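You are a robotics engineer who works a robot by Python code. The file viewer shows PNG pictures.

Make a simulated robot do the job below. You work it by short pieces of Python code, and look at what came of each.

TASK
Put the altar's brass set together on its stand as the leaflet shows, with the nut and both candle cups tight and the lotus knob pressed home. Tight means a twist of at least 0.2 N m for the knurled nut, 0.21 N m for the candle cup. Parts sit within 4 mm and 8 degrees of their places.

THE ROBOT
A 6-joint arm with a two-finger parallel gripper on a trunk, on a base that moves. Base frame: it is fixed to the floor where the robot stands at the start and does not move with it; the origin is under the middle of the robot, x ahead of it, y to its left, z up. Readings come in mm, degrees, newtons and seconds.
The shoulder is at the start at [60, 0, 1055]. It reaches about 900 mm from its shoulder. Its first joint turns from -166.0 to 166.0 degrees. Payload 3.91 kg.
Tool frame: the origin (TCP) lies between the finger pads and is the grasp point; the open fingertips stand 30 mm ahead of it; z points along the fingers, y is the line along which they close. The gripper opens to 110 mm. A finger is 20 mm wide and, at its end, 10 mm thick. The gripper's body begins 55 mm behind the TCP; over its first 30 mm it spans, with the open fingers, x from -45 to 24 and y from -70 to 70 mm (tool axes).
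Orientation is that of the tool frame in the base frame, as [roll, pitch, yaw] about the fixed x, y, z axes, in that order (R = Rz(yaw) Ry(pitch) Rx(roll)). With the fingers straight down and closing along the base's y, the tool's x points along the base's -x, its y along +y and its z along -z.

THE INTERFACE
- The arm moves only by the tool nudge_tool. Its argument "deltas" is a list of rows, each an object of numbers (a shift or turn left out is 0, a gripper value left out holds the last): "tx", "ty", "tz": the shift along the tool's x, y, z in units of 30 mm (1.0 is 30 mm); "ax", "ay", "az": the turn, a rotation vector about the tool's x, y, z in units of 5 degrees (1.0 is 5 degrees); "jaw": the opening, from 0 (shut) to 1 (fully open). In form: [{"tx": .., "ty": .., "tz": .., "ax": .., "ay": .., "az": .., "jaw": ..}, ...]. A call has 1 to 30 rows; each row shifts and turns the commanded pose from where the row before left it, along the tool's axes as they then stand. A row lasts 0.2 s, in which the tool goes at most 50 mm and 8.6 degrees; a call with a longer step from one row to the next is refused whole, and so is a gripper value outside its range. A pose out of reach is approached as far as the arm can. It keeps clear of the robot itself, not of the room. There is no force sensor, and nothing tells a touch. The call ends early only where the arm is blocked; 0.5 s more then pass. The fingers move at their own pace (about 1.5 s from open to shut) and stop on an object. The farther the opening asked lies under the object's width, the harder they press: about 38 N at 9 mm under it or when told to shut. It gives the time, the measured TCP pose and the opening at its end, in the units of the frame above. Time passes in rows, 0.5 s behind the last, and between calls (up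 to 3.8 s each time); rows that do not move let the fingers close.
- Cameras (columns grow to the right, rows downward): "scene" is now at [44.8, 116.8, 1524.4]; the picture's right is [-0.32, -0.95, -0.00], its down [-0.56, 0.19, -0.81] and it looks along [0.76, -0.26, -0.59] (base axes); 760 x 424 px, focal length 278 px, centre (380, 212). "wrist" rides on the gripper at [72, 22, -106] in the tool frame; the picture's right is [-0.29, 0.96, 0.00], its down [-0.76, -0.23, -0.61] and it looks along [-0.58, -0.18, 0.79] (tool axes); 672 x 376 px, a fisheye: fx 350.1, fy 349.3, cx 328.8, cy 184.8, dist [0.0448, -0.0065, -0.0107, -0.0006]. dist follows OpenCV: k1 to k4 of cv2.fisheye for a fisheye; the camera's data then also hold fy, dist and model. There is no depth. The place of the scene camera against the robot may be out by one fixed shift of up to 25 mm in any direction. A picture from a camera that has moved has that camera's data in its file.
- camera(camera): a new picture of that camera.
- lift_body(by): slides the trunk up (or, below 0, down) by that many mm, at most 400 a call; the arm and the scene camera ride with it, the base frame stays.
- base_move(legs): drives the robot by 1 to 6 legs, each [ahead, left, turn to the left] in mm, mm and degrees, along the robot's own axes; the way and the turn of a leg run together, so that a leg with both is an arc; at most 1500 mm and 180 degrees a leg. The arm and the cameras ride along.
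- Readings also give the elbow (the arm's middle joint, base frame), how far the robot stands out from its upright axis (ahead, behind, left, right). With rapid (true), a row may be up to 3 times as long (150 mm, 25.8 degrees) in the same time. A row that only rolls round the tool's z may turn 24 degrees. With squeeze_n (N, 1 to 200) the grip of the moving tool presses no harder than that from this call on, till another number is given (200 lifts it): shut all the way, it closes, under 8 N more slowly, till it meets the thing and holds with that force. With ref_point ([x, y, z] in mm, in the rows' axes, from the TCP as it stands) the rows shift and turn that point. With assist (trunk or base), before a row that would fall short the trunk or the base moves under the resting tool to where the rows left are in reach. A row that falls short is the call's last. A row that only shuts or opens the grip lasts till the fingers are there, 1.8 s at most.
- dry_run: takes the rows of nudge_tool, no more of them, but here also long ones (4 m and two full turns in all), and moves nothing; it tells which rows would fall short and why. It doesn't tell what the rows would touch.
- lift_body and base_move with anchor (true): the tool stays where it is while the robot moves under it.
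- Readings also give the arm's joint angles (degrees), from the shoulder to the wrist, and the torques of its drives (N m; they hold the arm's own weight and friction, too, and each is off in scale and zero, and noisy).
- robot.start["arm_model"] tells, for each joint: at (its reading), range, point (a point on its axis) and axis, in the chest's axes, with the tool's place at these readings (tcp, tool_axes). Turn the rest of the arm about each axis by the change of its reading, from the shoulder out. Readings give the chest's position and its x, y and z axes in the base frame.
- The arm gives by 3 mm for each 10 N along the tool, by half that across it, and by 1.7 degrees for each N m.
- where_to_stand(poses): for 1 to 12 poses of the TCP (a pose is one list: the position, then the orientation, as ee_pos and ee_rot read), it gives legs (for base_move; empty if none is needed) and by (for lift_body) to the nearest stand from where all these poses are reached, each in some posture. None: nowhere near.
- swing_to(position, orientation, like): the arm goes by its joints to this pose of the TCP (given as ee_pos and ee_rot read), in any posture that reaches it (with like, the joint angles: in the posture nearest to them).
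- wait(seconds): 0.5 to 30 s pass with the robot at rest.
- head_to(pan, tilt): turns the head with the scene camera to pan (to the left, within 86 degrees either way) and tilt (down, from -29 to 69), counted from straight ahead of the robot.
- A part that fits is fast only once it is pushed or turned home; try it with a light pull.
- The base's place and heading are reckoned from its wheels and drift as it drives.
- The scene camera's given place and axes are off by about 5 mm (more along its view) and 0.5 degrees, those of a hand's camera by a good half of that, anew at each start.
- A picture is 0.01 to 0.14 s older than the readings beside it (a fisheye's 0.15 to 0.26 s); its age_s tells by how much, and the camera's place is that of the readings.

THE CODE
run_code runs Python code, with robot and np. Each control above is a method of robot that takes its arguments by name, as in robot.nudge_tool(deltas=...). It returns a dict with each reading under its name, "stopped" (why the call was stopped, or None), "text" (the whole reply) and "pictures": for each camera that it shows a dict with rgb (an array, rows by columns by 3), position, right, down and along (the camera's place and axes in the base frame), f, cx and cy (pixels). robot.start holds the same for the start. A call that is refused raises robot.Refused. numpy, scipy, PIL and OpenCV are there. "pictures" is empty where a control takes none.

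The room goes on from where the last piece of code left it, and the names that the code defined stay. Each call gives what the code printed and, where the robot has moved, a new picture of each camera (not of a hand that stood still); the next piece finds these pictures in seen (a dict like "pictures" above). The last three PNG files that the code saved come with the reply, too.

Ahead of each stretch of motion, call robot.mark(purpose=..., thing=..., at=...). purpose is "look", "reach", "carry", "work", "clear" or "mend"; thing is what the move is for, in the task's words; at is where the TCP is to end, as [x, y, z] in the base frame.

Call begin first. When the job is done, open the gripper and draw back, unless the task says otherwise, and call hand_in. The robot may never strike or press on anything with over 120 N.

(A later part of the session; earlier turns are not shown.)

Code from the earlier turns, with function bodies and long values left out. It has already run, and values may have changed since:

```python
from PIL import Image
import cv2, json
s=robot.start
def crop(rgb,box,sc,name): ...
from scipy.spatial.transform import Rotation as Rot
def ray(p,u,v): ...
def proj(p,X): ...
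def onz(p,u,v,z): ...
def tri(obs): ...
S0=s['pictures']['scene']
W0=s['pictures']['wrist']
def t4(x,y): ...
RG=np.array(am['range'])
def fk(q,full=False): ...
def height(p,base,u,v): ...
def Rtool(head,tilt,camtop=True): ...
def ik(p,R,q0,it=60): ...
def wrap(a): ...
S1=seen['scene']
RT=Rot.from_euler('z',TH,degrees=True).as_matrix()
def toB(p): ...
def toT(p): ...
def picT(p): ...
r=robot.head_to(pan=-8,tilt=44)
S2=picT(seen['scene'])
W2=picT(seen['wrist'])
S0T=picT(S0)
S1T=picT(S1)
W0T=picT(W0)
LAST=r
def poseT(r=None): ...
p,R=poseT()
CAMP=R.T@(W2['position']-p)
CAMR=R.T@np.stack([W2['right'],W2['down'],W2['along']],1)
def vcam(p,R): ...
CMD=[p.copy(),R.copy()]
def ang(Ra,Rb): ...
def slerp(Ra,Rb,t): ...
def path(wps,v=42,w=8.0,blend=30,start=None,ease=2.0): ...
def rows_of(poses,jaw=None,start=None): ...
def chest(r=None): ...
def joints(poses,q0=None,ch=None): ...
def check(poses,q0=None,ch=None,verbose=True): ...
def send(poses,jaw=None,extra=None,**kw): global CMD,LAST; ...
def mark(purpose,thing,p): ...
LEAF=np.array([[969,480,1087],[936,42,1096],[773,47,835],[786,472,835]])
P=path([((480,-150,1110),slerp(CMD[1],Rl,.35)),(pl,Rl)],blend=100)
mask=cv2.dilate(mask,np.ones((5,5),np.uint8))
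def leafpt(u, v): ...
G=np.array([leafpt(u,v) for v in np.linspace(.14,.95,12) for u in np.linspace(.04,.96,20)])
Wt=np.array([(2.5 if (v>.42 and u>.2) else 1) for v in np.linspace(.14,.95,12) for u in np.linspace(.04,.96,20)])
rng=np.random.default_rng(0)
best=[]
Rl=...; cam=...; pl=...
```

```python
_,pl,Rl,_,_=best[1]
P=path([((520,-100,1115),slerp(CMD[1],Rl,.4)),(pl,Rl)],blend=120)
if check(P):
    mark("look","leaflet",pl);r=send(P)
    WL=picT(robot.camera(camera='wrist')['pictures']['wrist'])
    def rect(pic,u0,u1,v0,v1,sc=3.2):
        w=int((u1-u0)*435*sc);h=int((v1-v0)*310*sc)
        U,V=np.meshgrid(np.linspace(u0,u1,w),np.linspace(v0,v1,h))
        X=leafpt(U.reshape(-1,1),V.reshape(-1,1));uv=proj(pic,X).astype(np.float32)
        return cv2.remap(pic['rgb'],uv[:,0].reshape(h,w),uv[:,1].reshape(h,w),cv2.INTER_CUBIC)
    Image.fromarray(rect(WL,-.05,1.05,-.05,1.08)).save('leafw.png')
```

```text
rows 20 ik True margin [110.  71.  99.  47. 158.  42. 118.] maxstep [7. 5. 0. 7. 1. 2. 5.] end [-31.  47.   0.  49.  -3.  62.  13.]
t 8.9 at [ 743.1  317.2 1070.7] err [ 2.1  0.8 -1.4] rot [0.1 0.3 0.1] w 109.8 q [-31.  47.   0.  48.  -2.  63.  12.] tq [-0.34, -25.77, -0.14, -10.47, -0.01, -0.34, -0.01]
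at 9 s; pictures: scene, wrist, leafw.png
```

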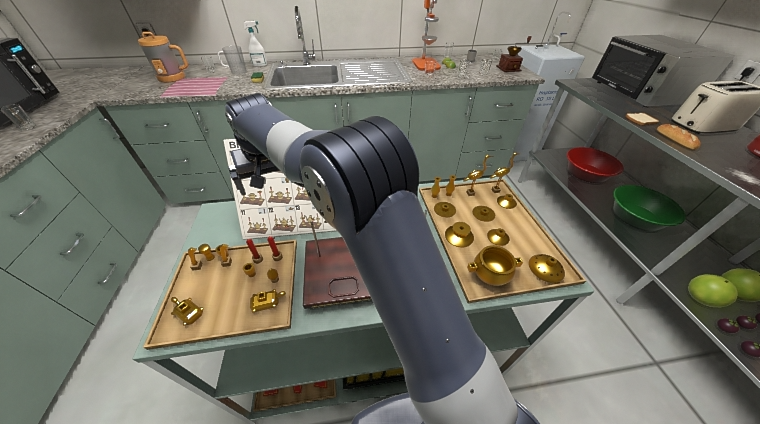

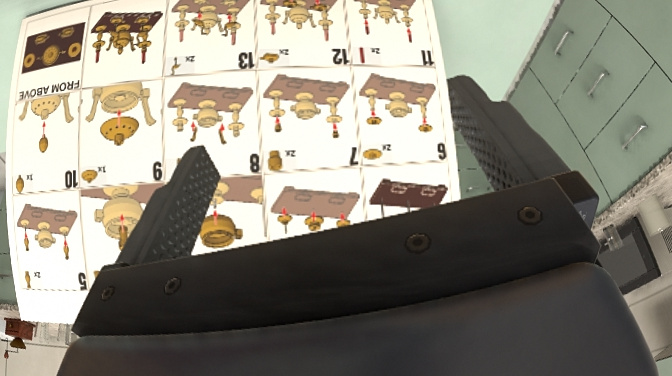

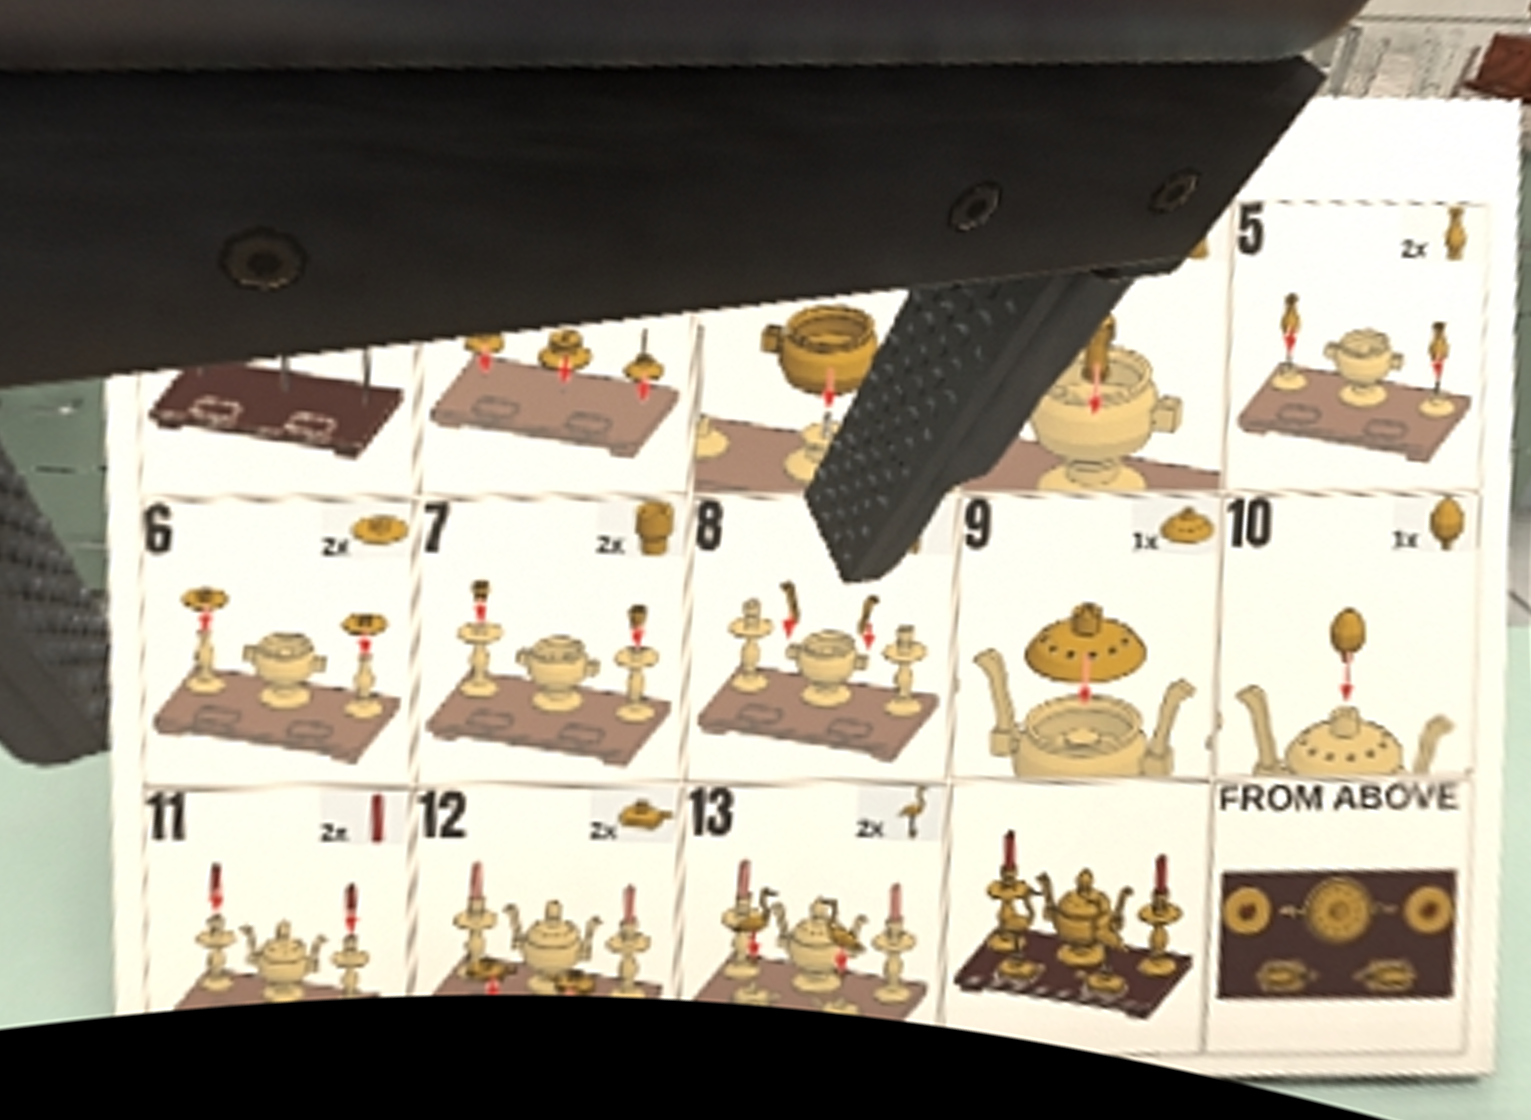

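```python
def shot(cam='wrist',n=4):
    ps=[robot.camera(camera=cam)['pictures'][cam] for _ in range(n)]
    q=picT(ps[-1]);q['rgb']=np.mean([p_['rgb'].astype(float) for p_ in ps],0).round().astype(np.uint8);return q
WL=shot();S3=shot('scene')
Image.fromarray(rect(WL,.57,1.02,.66,1.05,8)).save('l1.png')
Image.fromarray(rect(WL,.17,.64,.42,.98,7)).save('l2.png')
Image.fromarray(rect(WL,.42,1.02,.13,.75,6)).save('l3.png')
print(robot.camera(camera='wrist')['text'])
```

```text
taken
at 9 s; pictures: l1.png, l2.png, l3.png
```

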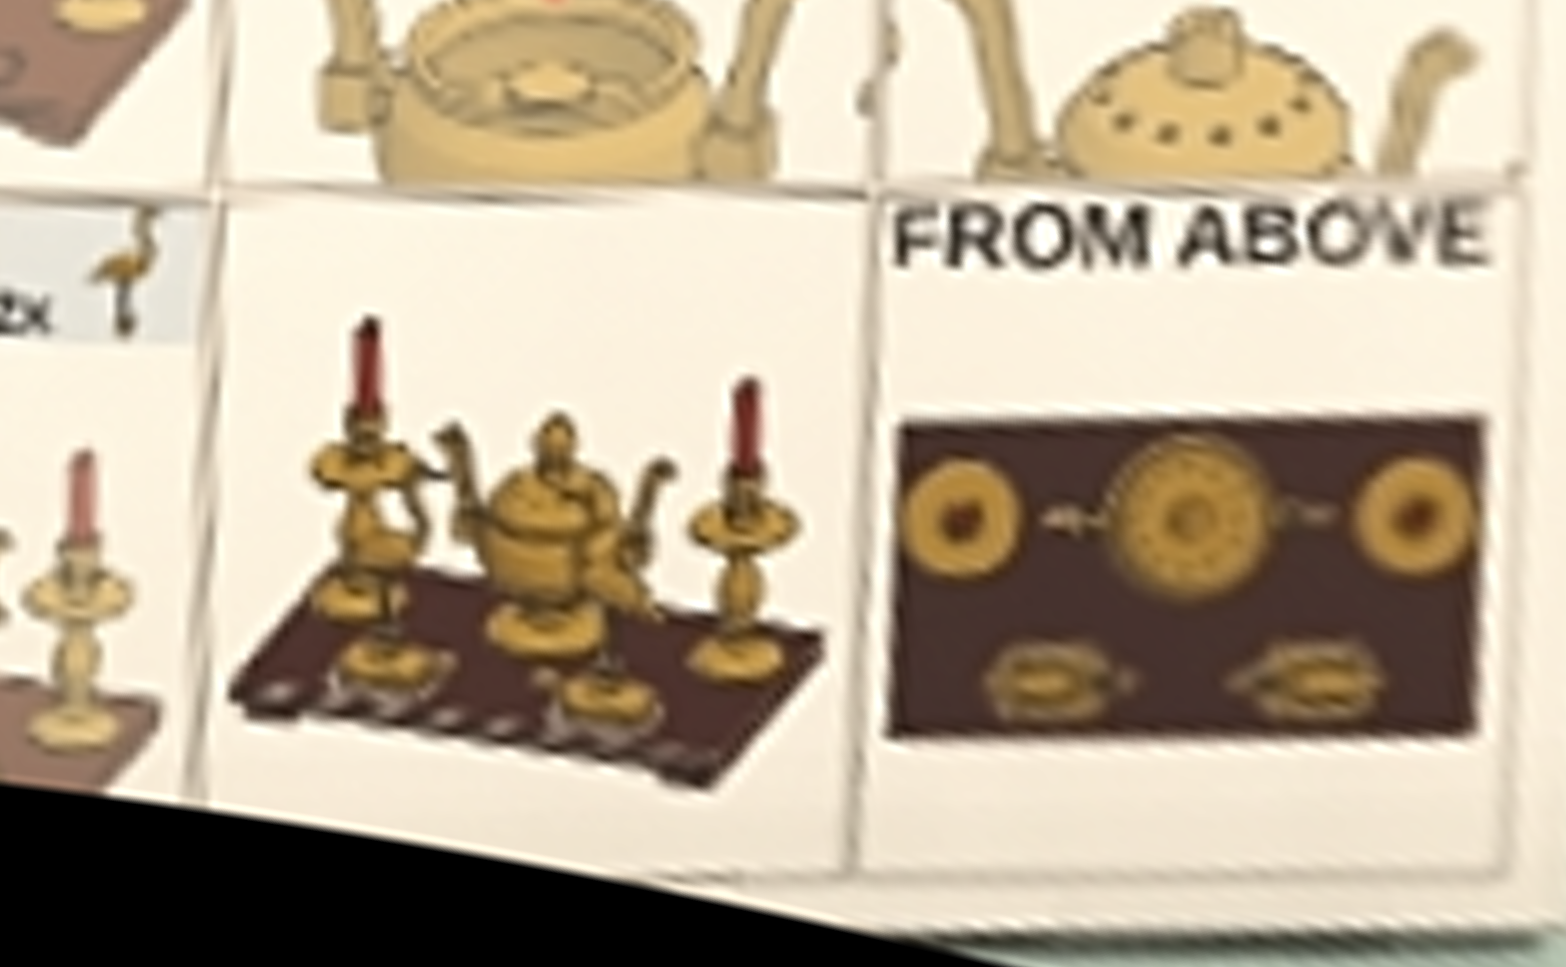

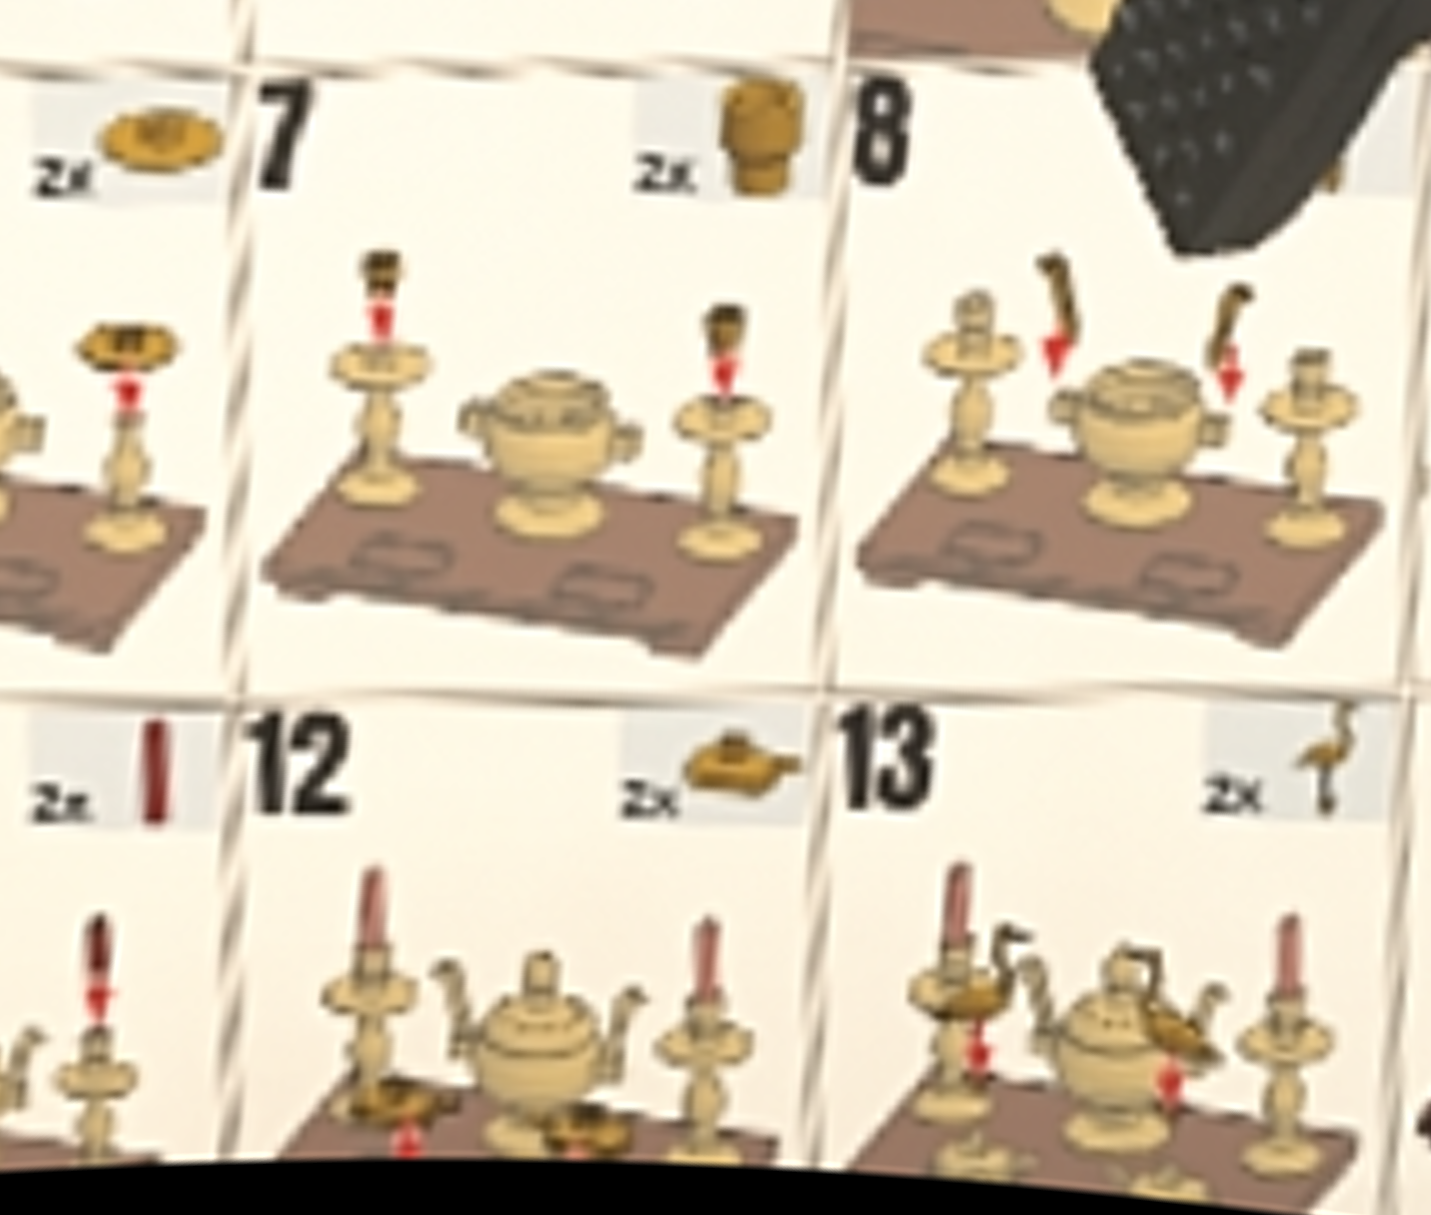

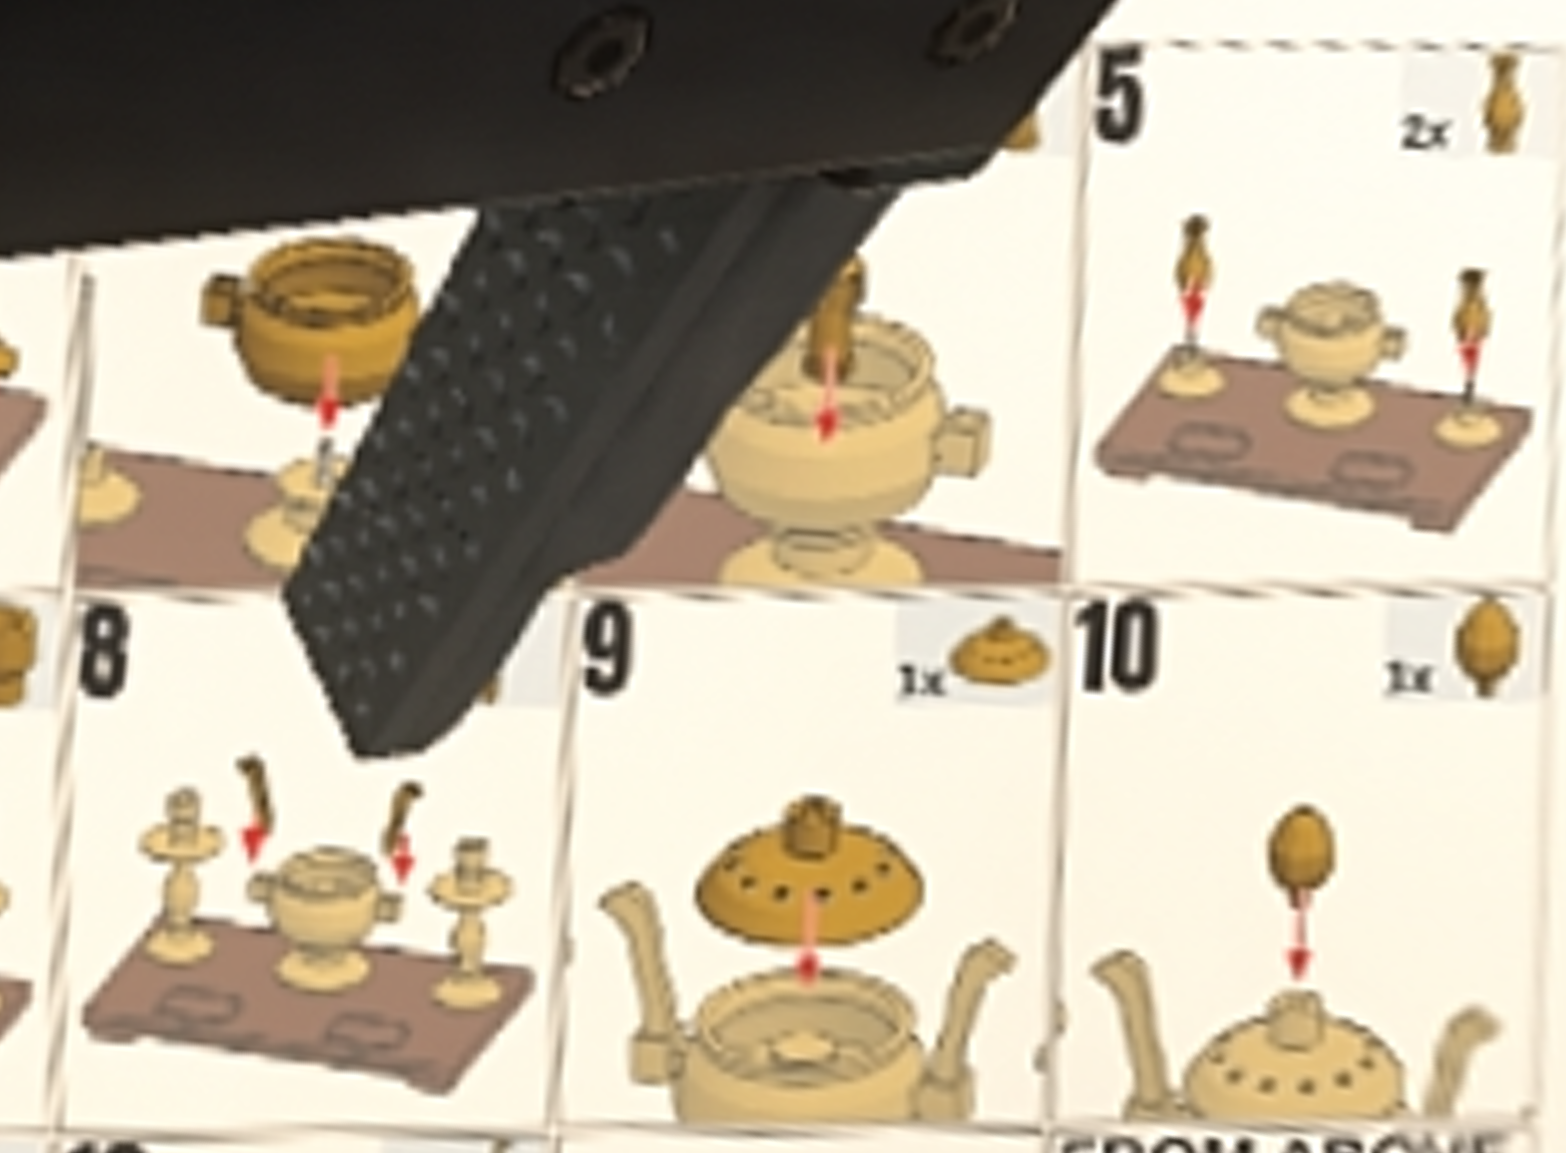

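```python
from PIL import ImageDraw
def show(pic,box,sc,name,curves=(),pts=(),grid=0,gamma=1.0):
    x0,y0,x1,y1=[int(b) for b in box]
    x0=max(x0,0);y0=max(y0,0);x1=min(x1,pic['rgb'].shape[1]);y1=min(y1,pic['rgb'].shape[0])
    a=pic['rgb'][y0:y1,x0:x1]
    if gamma!=1: a=(255*(a/255.)**gamma).astype(np.uint8)
    im=Image.fromarray(a).resize((int((x1-x0)*sc),int((y1-y0)*sc)),Image.BICUBIC);d=ImageDraw.Draw(im)
    f=lambda uv:[((u-x0+.5)*sc,(v-y0+.5)*sc) for u,v in uv]
    if grid:
        for x in range((x0//grid+1)*grid,x1,grid):
            X=(x-x0+.5)*sc;d.line([(X,0),(X,8)],fill=(0,255,255));d.text((X+2,8),str(x),fill=(0,255,255))
            for y in range((y0//grid+1)*grid,y1,grid):
                Y=(y-y0+.5)*sc;d.ellipse([X-1,Y-1,X+1,Y+1],fill=(0,255,255))
        for y in range((y0//grid+1)*grid,y1,grid):
            Y=(y-y0+.5)*sc;d.line([(0,Y),(8,Y)],fill=(0,255,255));d.text((10,Y-5),str(y),fill=(0,255,255))
    cols=[(255,0,255),(0,255,0),(0,120,255),(255,60,60),(255,255,255)]
    for i,c in enumerate(curves): d.line(f(proj(pic,c)),fill=cols[i%5],width=1)
    for X in pts:
        (u,v),=f(proj(pic,X));d.line([(u-6,v),(u+6,v)],fill=(255,0,0));d.line([(u,v-6),(u,v+6)],fill=(255,0,0))
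    if name: im.save(name)
    return im
def circ(c,r,n=72,R=None):
    t=np.linspace(0,2*np.pi,n+1);P=np.stack([r*np.cos(t),r*np.sin(t),0*t],1)
    if R is not None: P=P@R.T
    return np.array(c,float)+P
p,R=poseT();print(np.round(R.T@(WL['position']-p),2),np.round(R.T@np.stack([WL['right'],WL['down'],WL['along']],1),4).tolist())
fing=[np.array([[10,y,-40],[10,y,30],[-10,y,30],[-10,y,-40]])@R.T+p for y in (-54.9,54.9,-64.9,64.9)]
show(WL,(90,120,260,280),6,'f1.png',fing,grid=20,gamma=.6);show(WL,(420,55,610,215),6,'f2.png',fing,grid=20,gamma=.6)
show(S3,(410,140,600,310),6,'rt.png',grid=10)
```

```text
[  72.4   22.3 -107.9] [[-0.2891, -0.7599, -0.5821], [0.9573, -0.2292, -0.1761], [0.0004, -0.6082, 0.7938]]
at 9 s; pictures: f1.png, f2.png, rt.png
```

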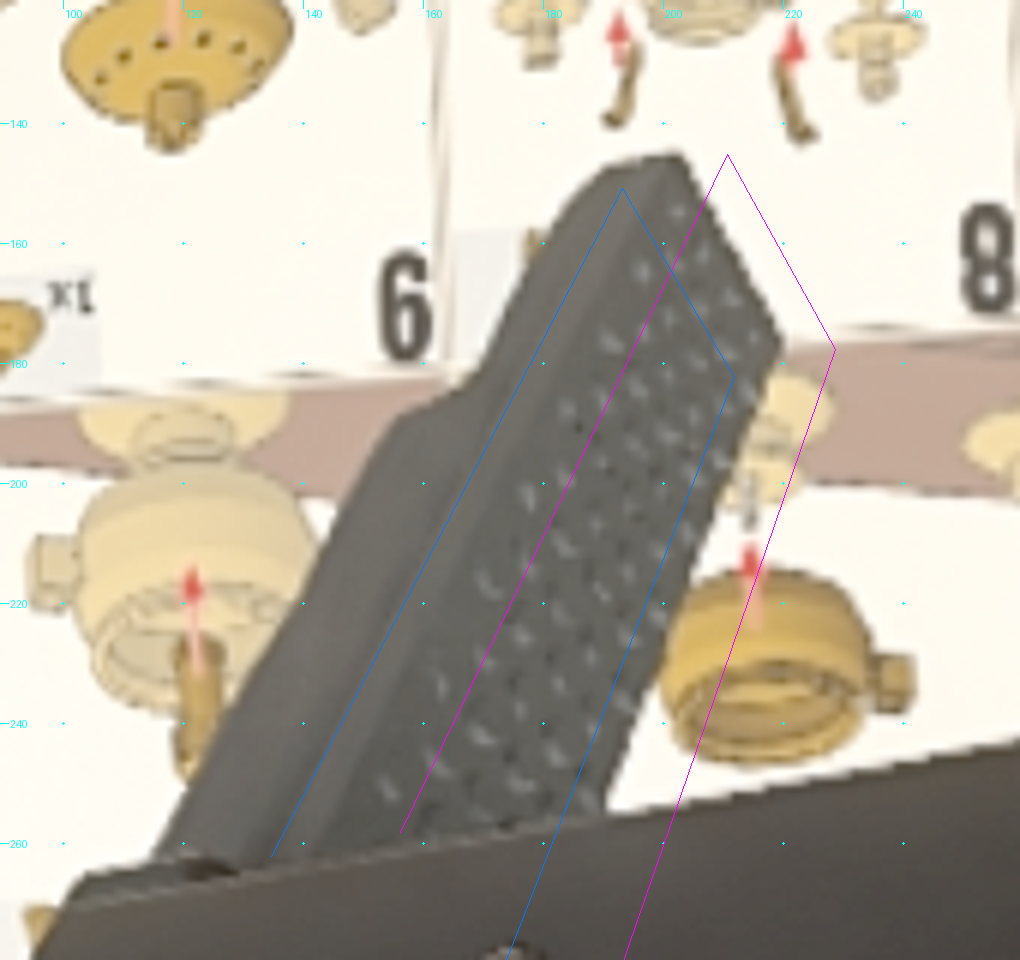

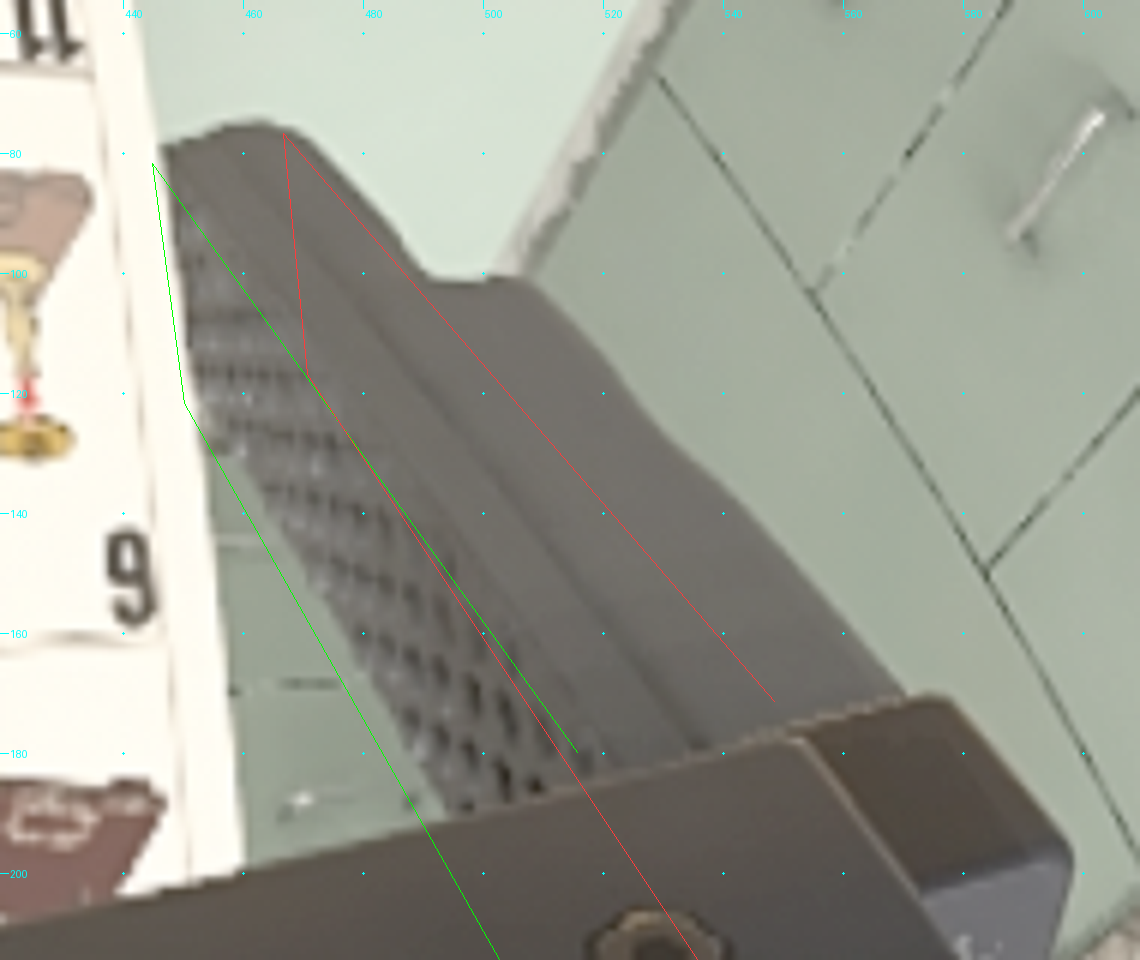

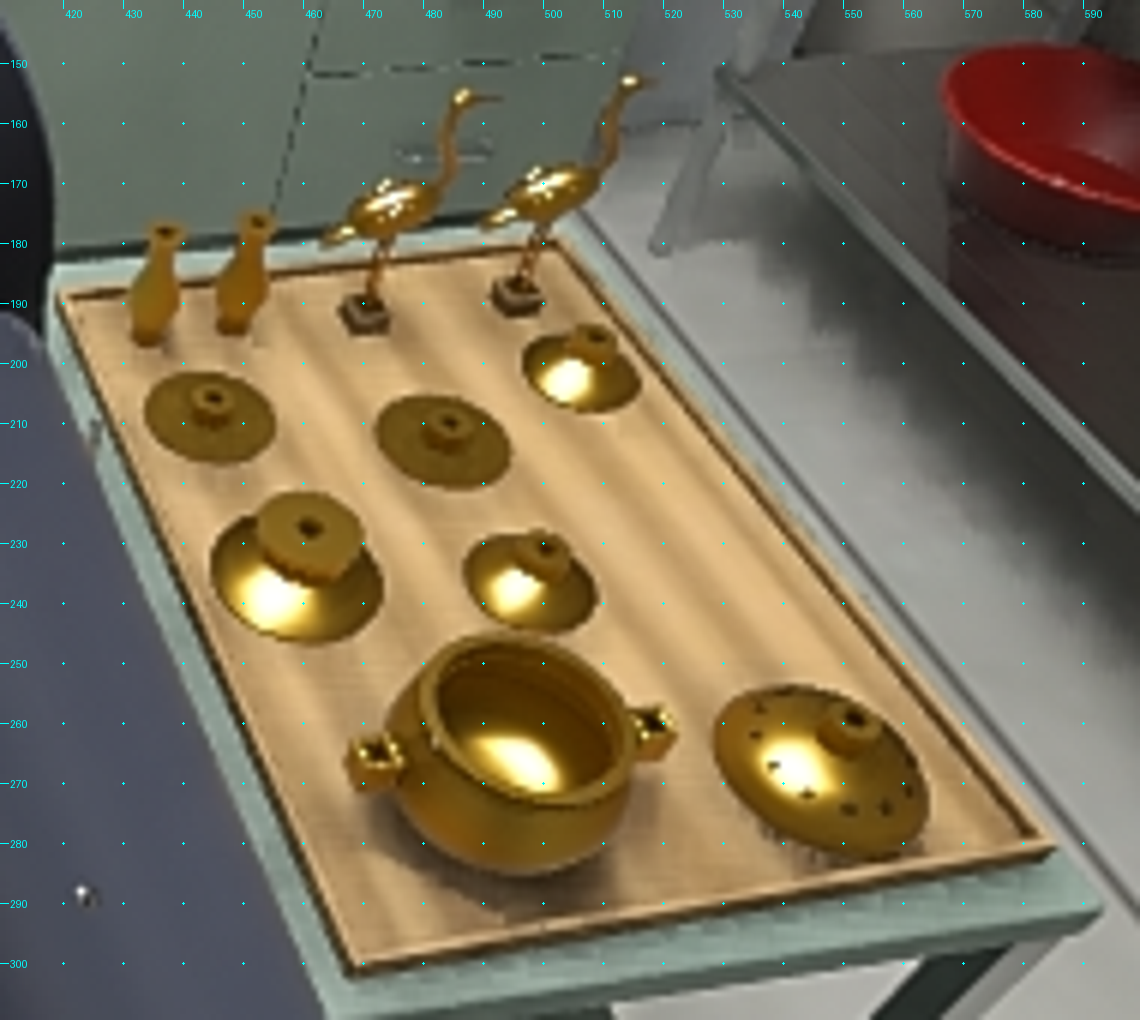

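```python
c=robot.camera(camera='wrist');print(c.keys())
CAMP=np.array([72,22,-106.]);CAMR=np.array([[-0.29,-0.7598,-0.582],[0.957,-0.23,-0.1766],[0.0,-0.6082,0.7938]]);U,_,Vt=np.linalg.svd(CAMR);CAMR=U@Vt
def toolOf(pic):
    M=np.stack([pic['right'],pic['down'],pic['along']],1);R_=M@CAMR.T;U,_,Vt=np.linalg.svd(R_);R_=U@Vt
    return pic['position']-R_@CAMP,R_
print(toolOf(WL)[0],CMD[0],poseT()[0],toolOf(picT(c['pictures']['wrist']))[0])
print(toolOf(W0T)[0],toT(s['ee_pos']),toolOf(W2)[0])
def visible(p_,R_,X):
    uv=proj(vcam(p_,R_),X).round().astype(int);ins=(uv[:,0]>=4)&(uv[:,0]<668)&(uv[:,1]>=4)&(uv[:,1]<372)
    vis=np.zeros(len(uv),bool);vis[ins]=mask[uv[ins,1],uv[ins,0]]==0;return vis,uv
K=np.array([[680,230,846],[680,230,992],[680,78,846],[680,78,909],[680,-74,846],[680,-74,992],[570,165,846],[570,-10,846],[707,-212,860],[688,-338,860]])
for P_,h,t in [((620,150,1085),185,0),((600,120,1085),180,0),((590,100,1085),185,0),((580,80,1090),185,-5),((590,60,1090),190,-5)]:
    v,uv=visible(np.array(P_,float),Rtool(h,t),K);print(P_,h,t,v.astype(int),uv.tolist())
```

```text
dict_keys(['stopped', 'text', 'taken', 'pictures'])
[ 742.   317.2 1072.3] [ 741.   316.4 1072.1] [ 743.1  317.2 1070.7] [ 742.   317.2 1072.3]
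[ 385.6 -220.7 1076.9] [ 385.9 -219.1 1076.3] [ 403.6 -347.4 1076.2]
(620, 150, 1085) 185 0 [1 0 1 1 1 1 0 1 1 1] [[416, 73], [461, 145], [274, 99], [265, 127], [155, 129], [95, 209], [333, -23], [164, 25], [82, 174], [25, 179]]
(600, 120, 1085) 180 0 [0 0 1 1 0 0 0 1 1 1] [[450, 77], [508, 149], [313, 111], [310, 140], [193, 148], [146, 234], [366, -12], [198, 45], [120, 197], [60, 205]]
(590, 100, 1085) 185 0 [0 0 1 1 1 0 0 1 1 1] [[463, 92], [521, 168], [326, 115], [325, 144], [200, 141], [153, 227], [392, -1], [217, 38], [118, 185], [53, 189]]
(580, 80, 1090) 185 -5 [0 0 1 1 1 0 0 1 1 1] [[473, 76], [535, 155], [340, 97], [343, 128], [213, 125], [176, 216], [408, -16], [231, 22], [128, 171], [61, 177]]
(590, 60, 1090) 190 -5 [1 0 1 1 1 0 0 0 1 1] [[483, 78], [546, 157], [349, 88], [354, 118], [215, 107], [176, 196], [429, -19], [247, 1], [121, 149], [49, 152]]
at 9 s; pictures: none, as the robot has not moved
```

```python
pA=np.array([612,168,1088.]);RA=Rtool(183,0)
print(visible(pA,RA,K))
# fuse the two pose readings into the tracked command
CMD[0]=(poseT()[0]+toolOf(WL)[0])/2;CMD[1]=slerp(poseT()[1],toolOf(WL)[1],.5)
P=path([(pA,RA)])
VIEWS={}
def view(name,n=4):
    w=shot('wrist',n);w['cmd']=(CMD[0].copy(),CMD[1].copy());w['read']=poseT();w['width']=LAST['width'];w['q']=LAST['joint angles'];VIEWS[name]=w
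    pt,Rt=toolOf(w);print(name,'pic-cmd',pt-CMD[0],np.degrees(Rot.from_matrix(Rt@CMD[1].T).as_rotvec()).round(2).tolist())
    return w
if check(P):
    mark("reach","candlestick foot",pA);r=send(P)
    A_=view('A');show(A_,(0,0,672,290),2.3,'a.png',grid=50)
```

```text
(array([ True,  True,  True,  True,  True,  True, False,  True,  True,  True]), array([[402,  79],
       [438, 153],
       [264, 110],
       [254, 138],
       [151, 142],
       [ 94, 223],
       [315, -11],
       [155,  42],
       [ 84, 186],
       [ 30, 192]]))
rows 7 ik True margin [133.  72.  99.  48. 162.  36. 153.] maxstep [2. 4. 0. 5. 0. 3. 2.] end [-23.  29.   0.  73.   0.  79.  19.]
t 10.9 at [ 608.4  167.5 1088.9] err [-3.6 -0.5  0.9] rot [-0.1 -0.2  0.1] w 109.8 q [-23.  28.   0.  73.  -0.  78.  19.] tq [0.65, -17.85, -0.33, -9.09, -0.04, -0.17, -0.09]
A pic-cmd [-3.3 -2.3  1.8] [-0.08, -0.11, 0.14]
at 11 s; pictures: scene, wrist, a.png
```

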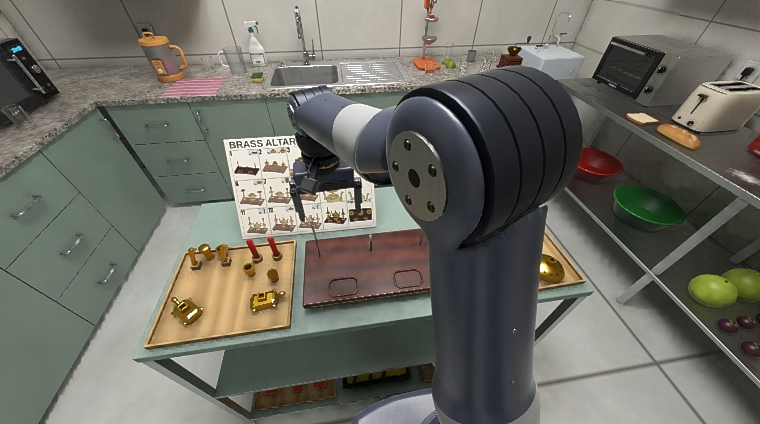

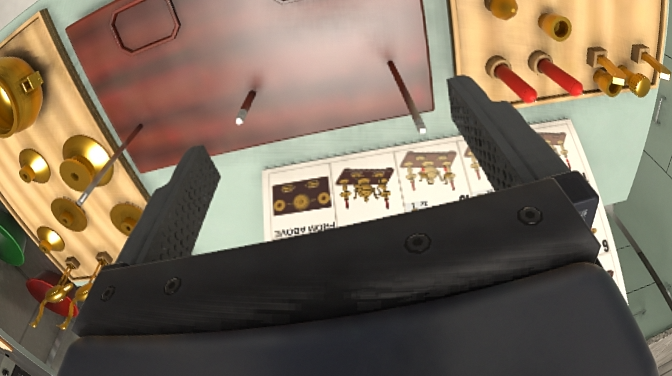

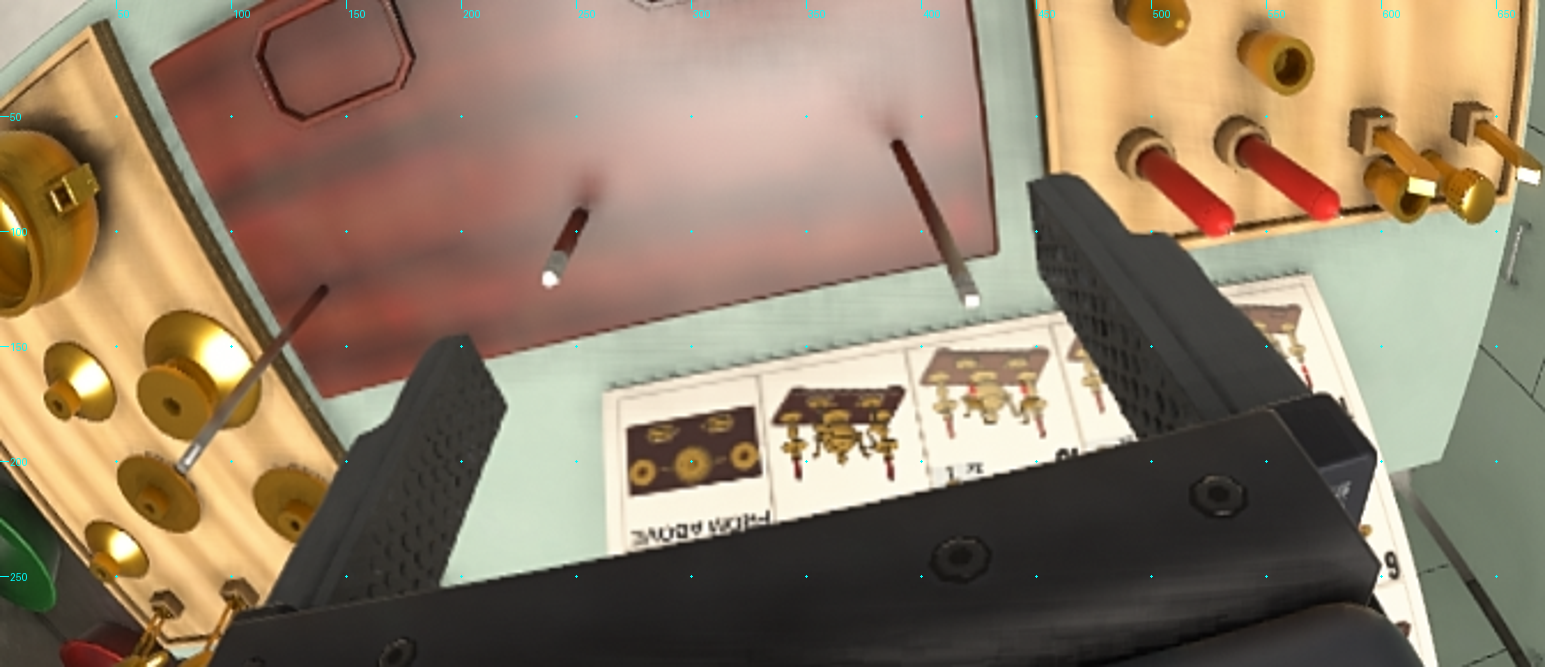

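```python
def tile(ims,name,cols=None):
    cols=cols or len(ims);w=max(i.width for i in ims);h=max(i.height for i in ims);rows=int(np.ceil(len(ims)/cols))
    T=Image.new('RGB',(w*cols,h*rows))
    for k,i in enumerate(ims): T.paste(i,((k%cols)*w,(k//cols)*h))
    T.save(name)
tile([show(A_,(0,70,170,270),5,None,grid=10),show(A_,(225,50,445,150),4,None,grid=10)],'a.png')
show(S2,(295,195,455,315),8,'s.png',grid=10)
show(W2,(210,30,672,250),3.3,'w.png',grid=20)
```

```text
at 11 s; pictures: a.png, s.png, w.png
```

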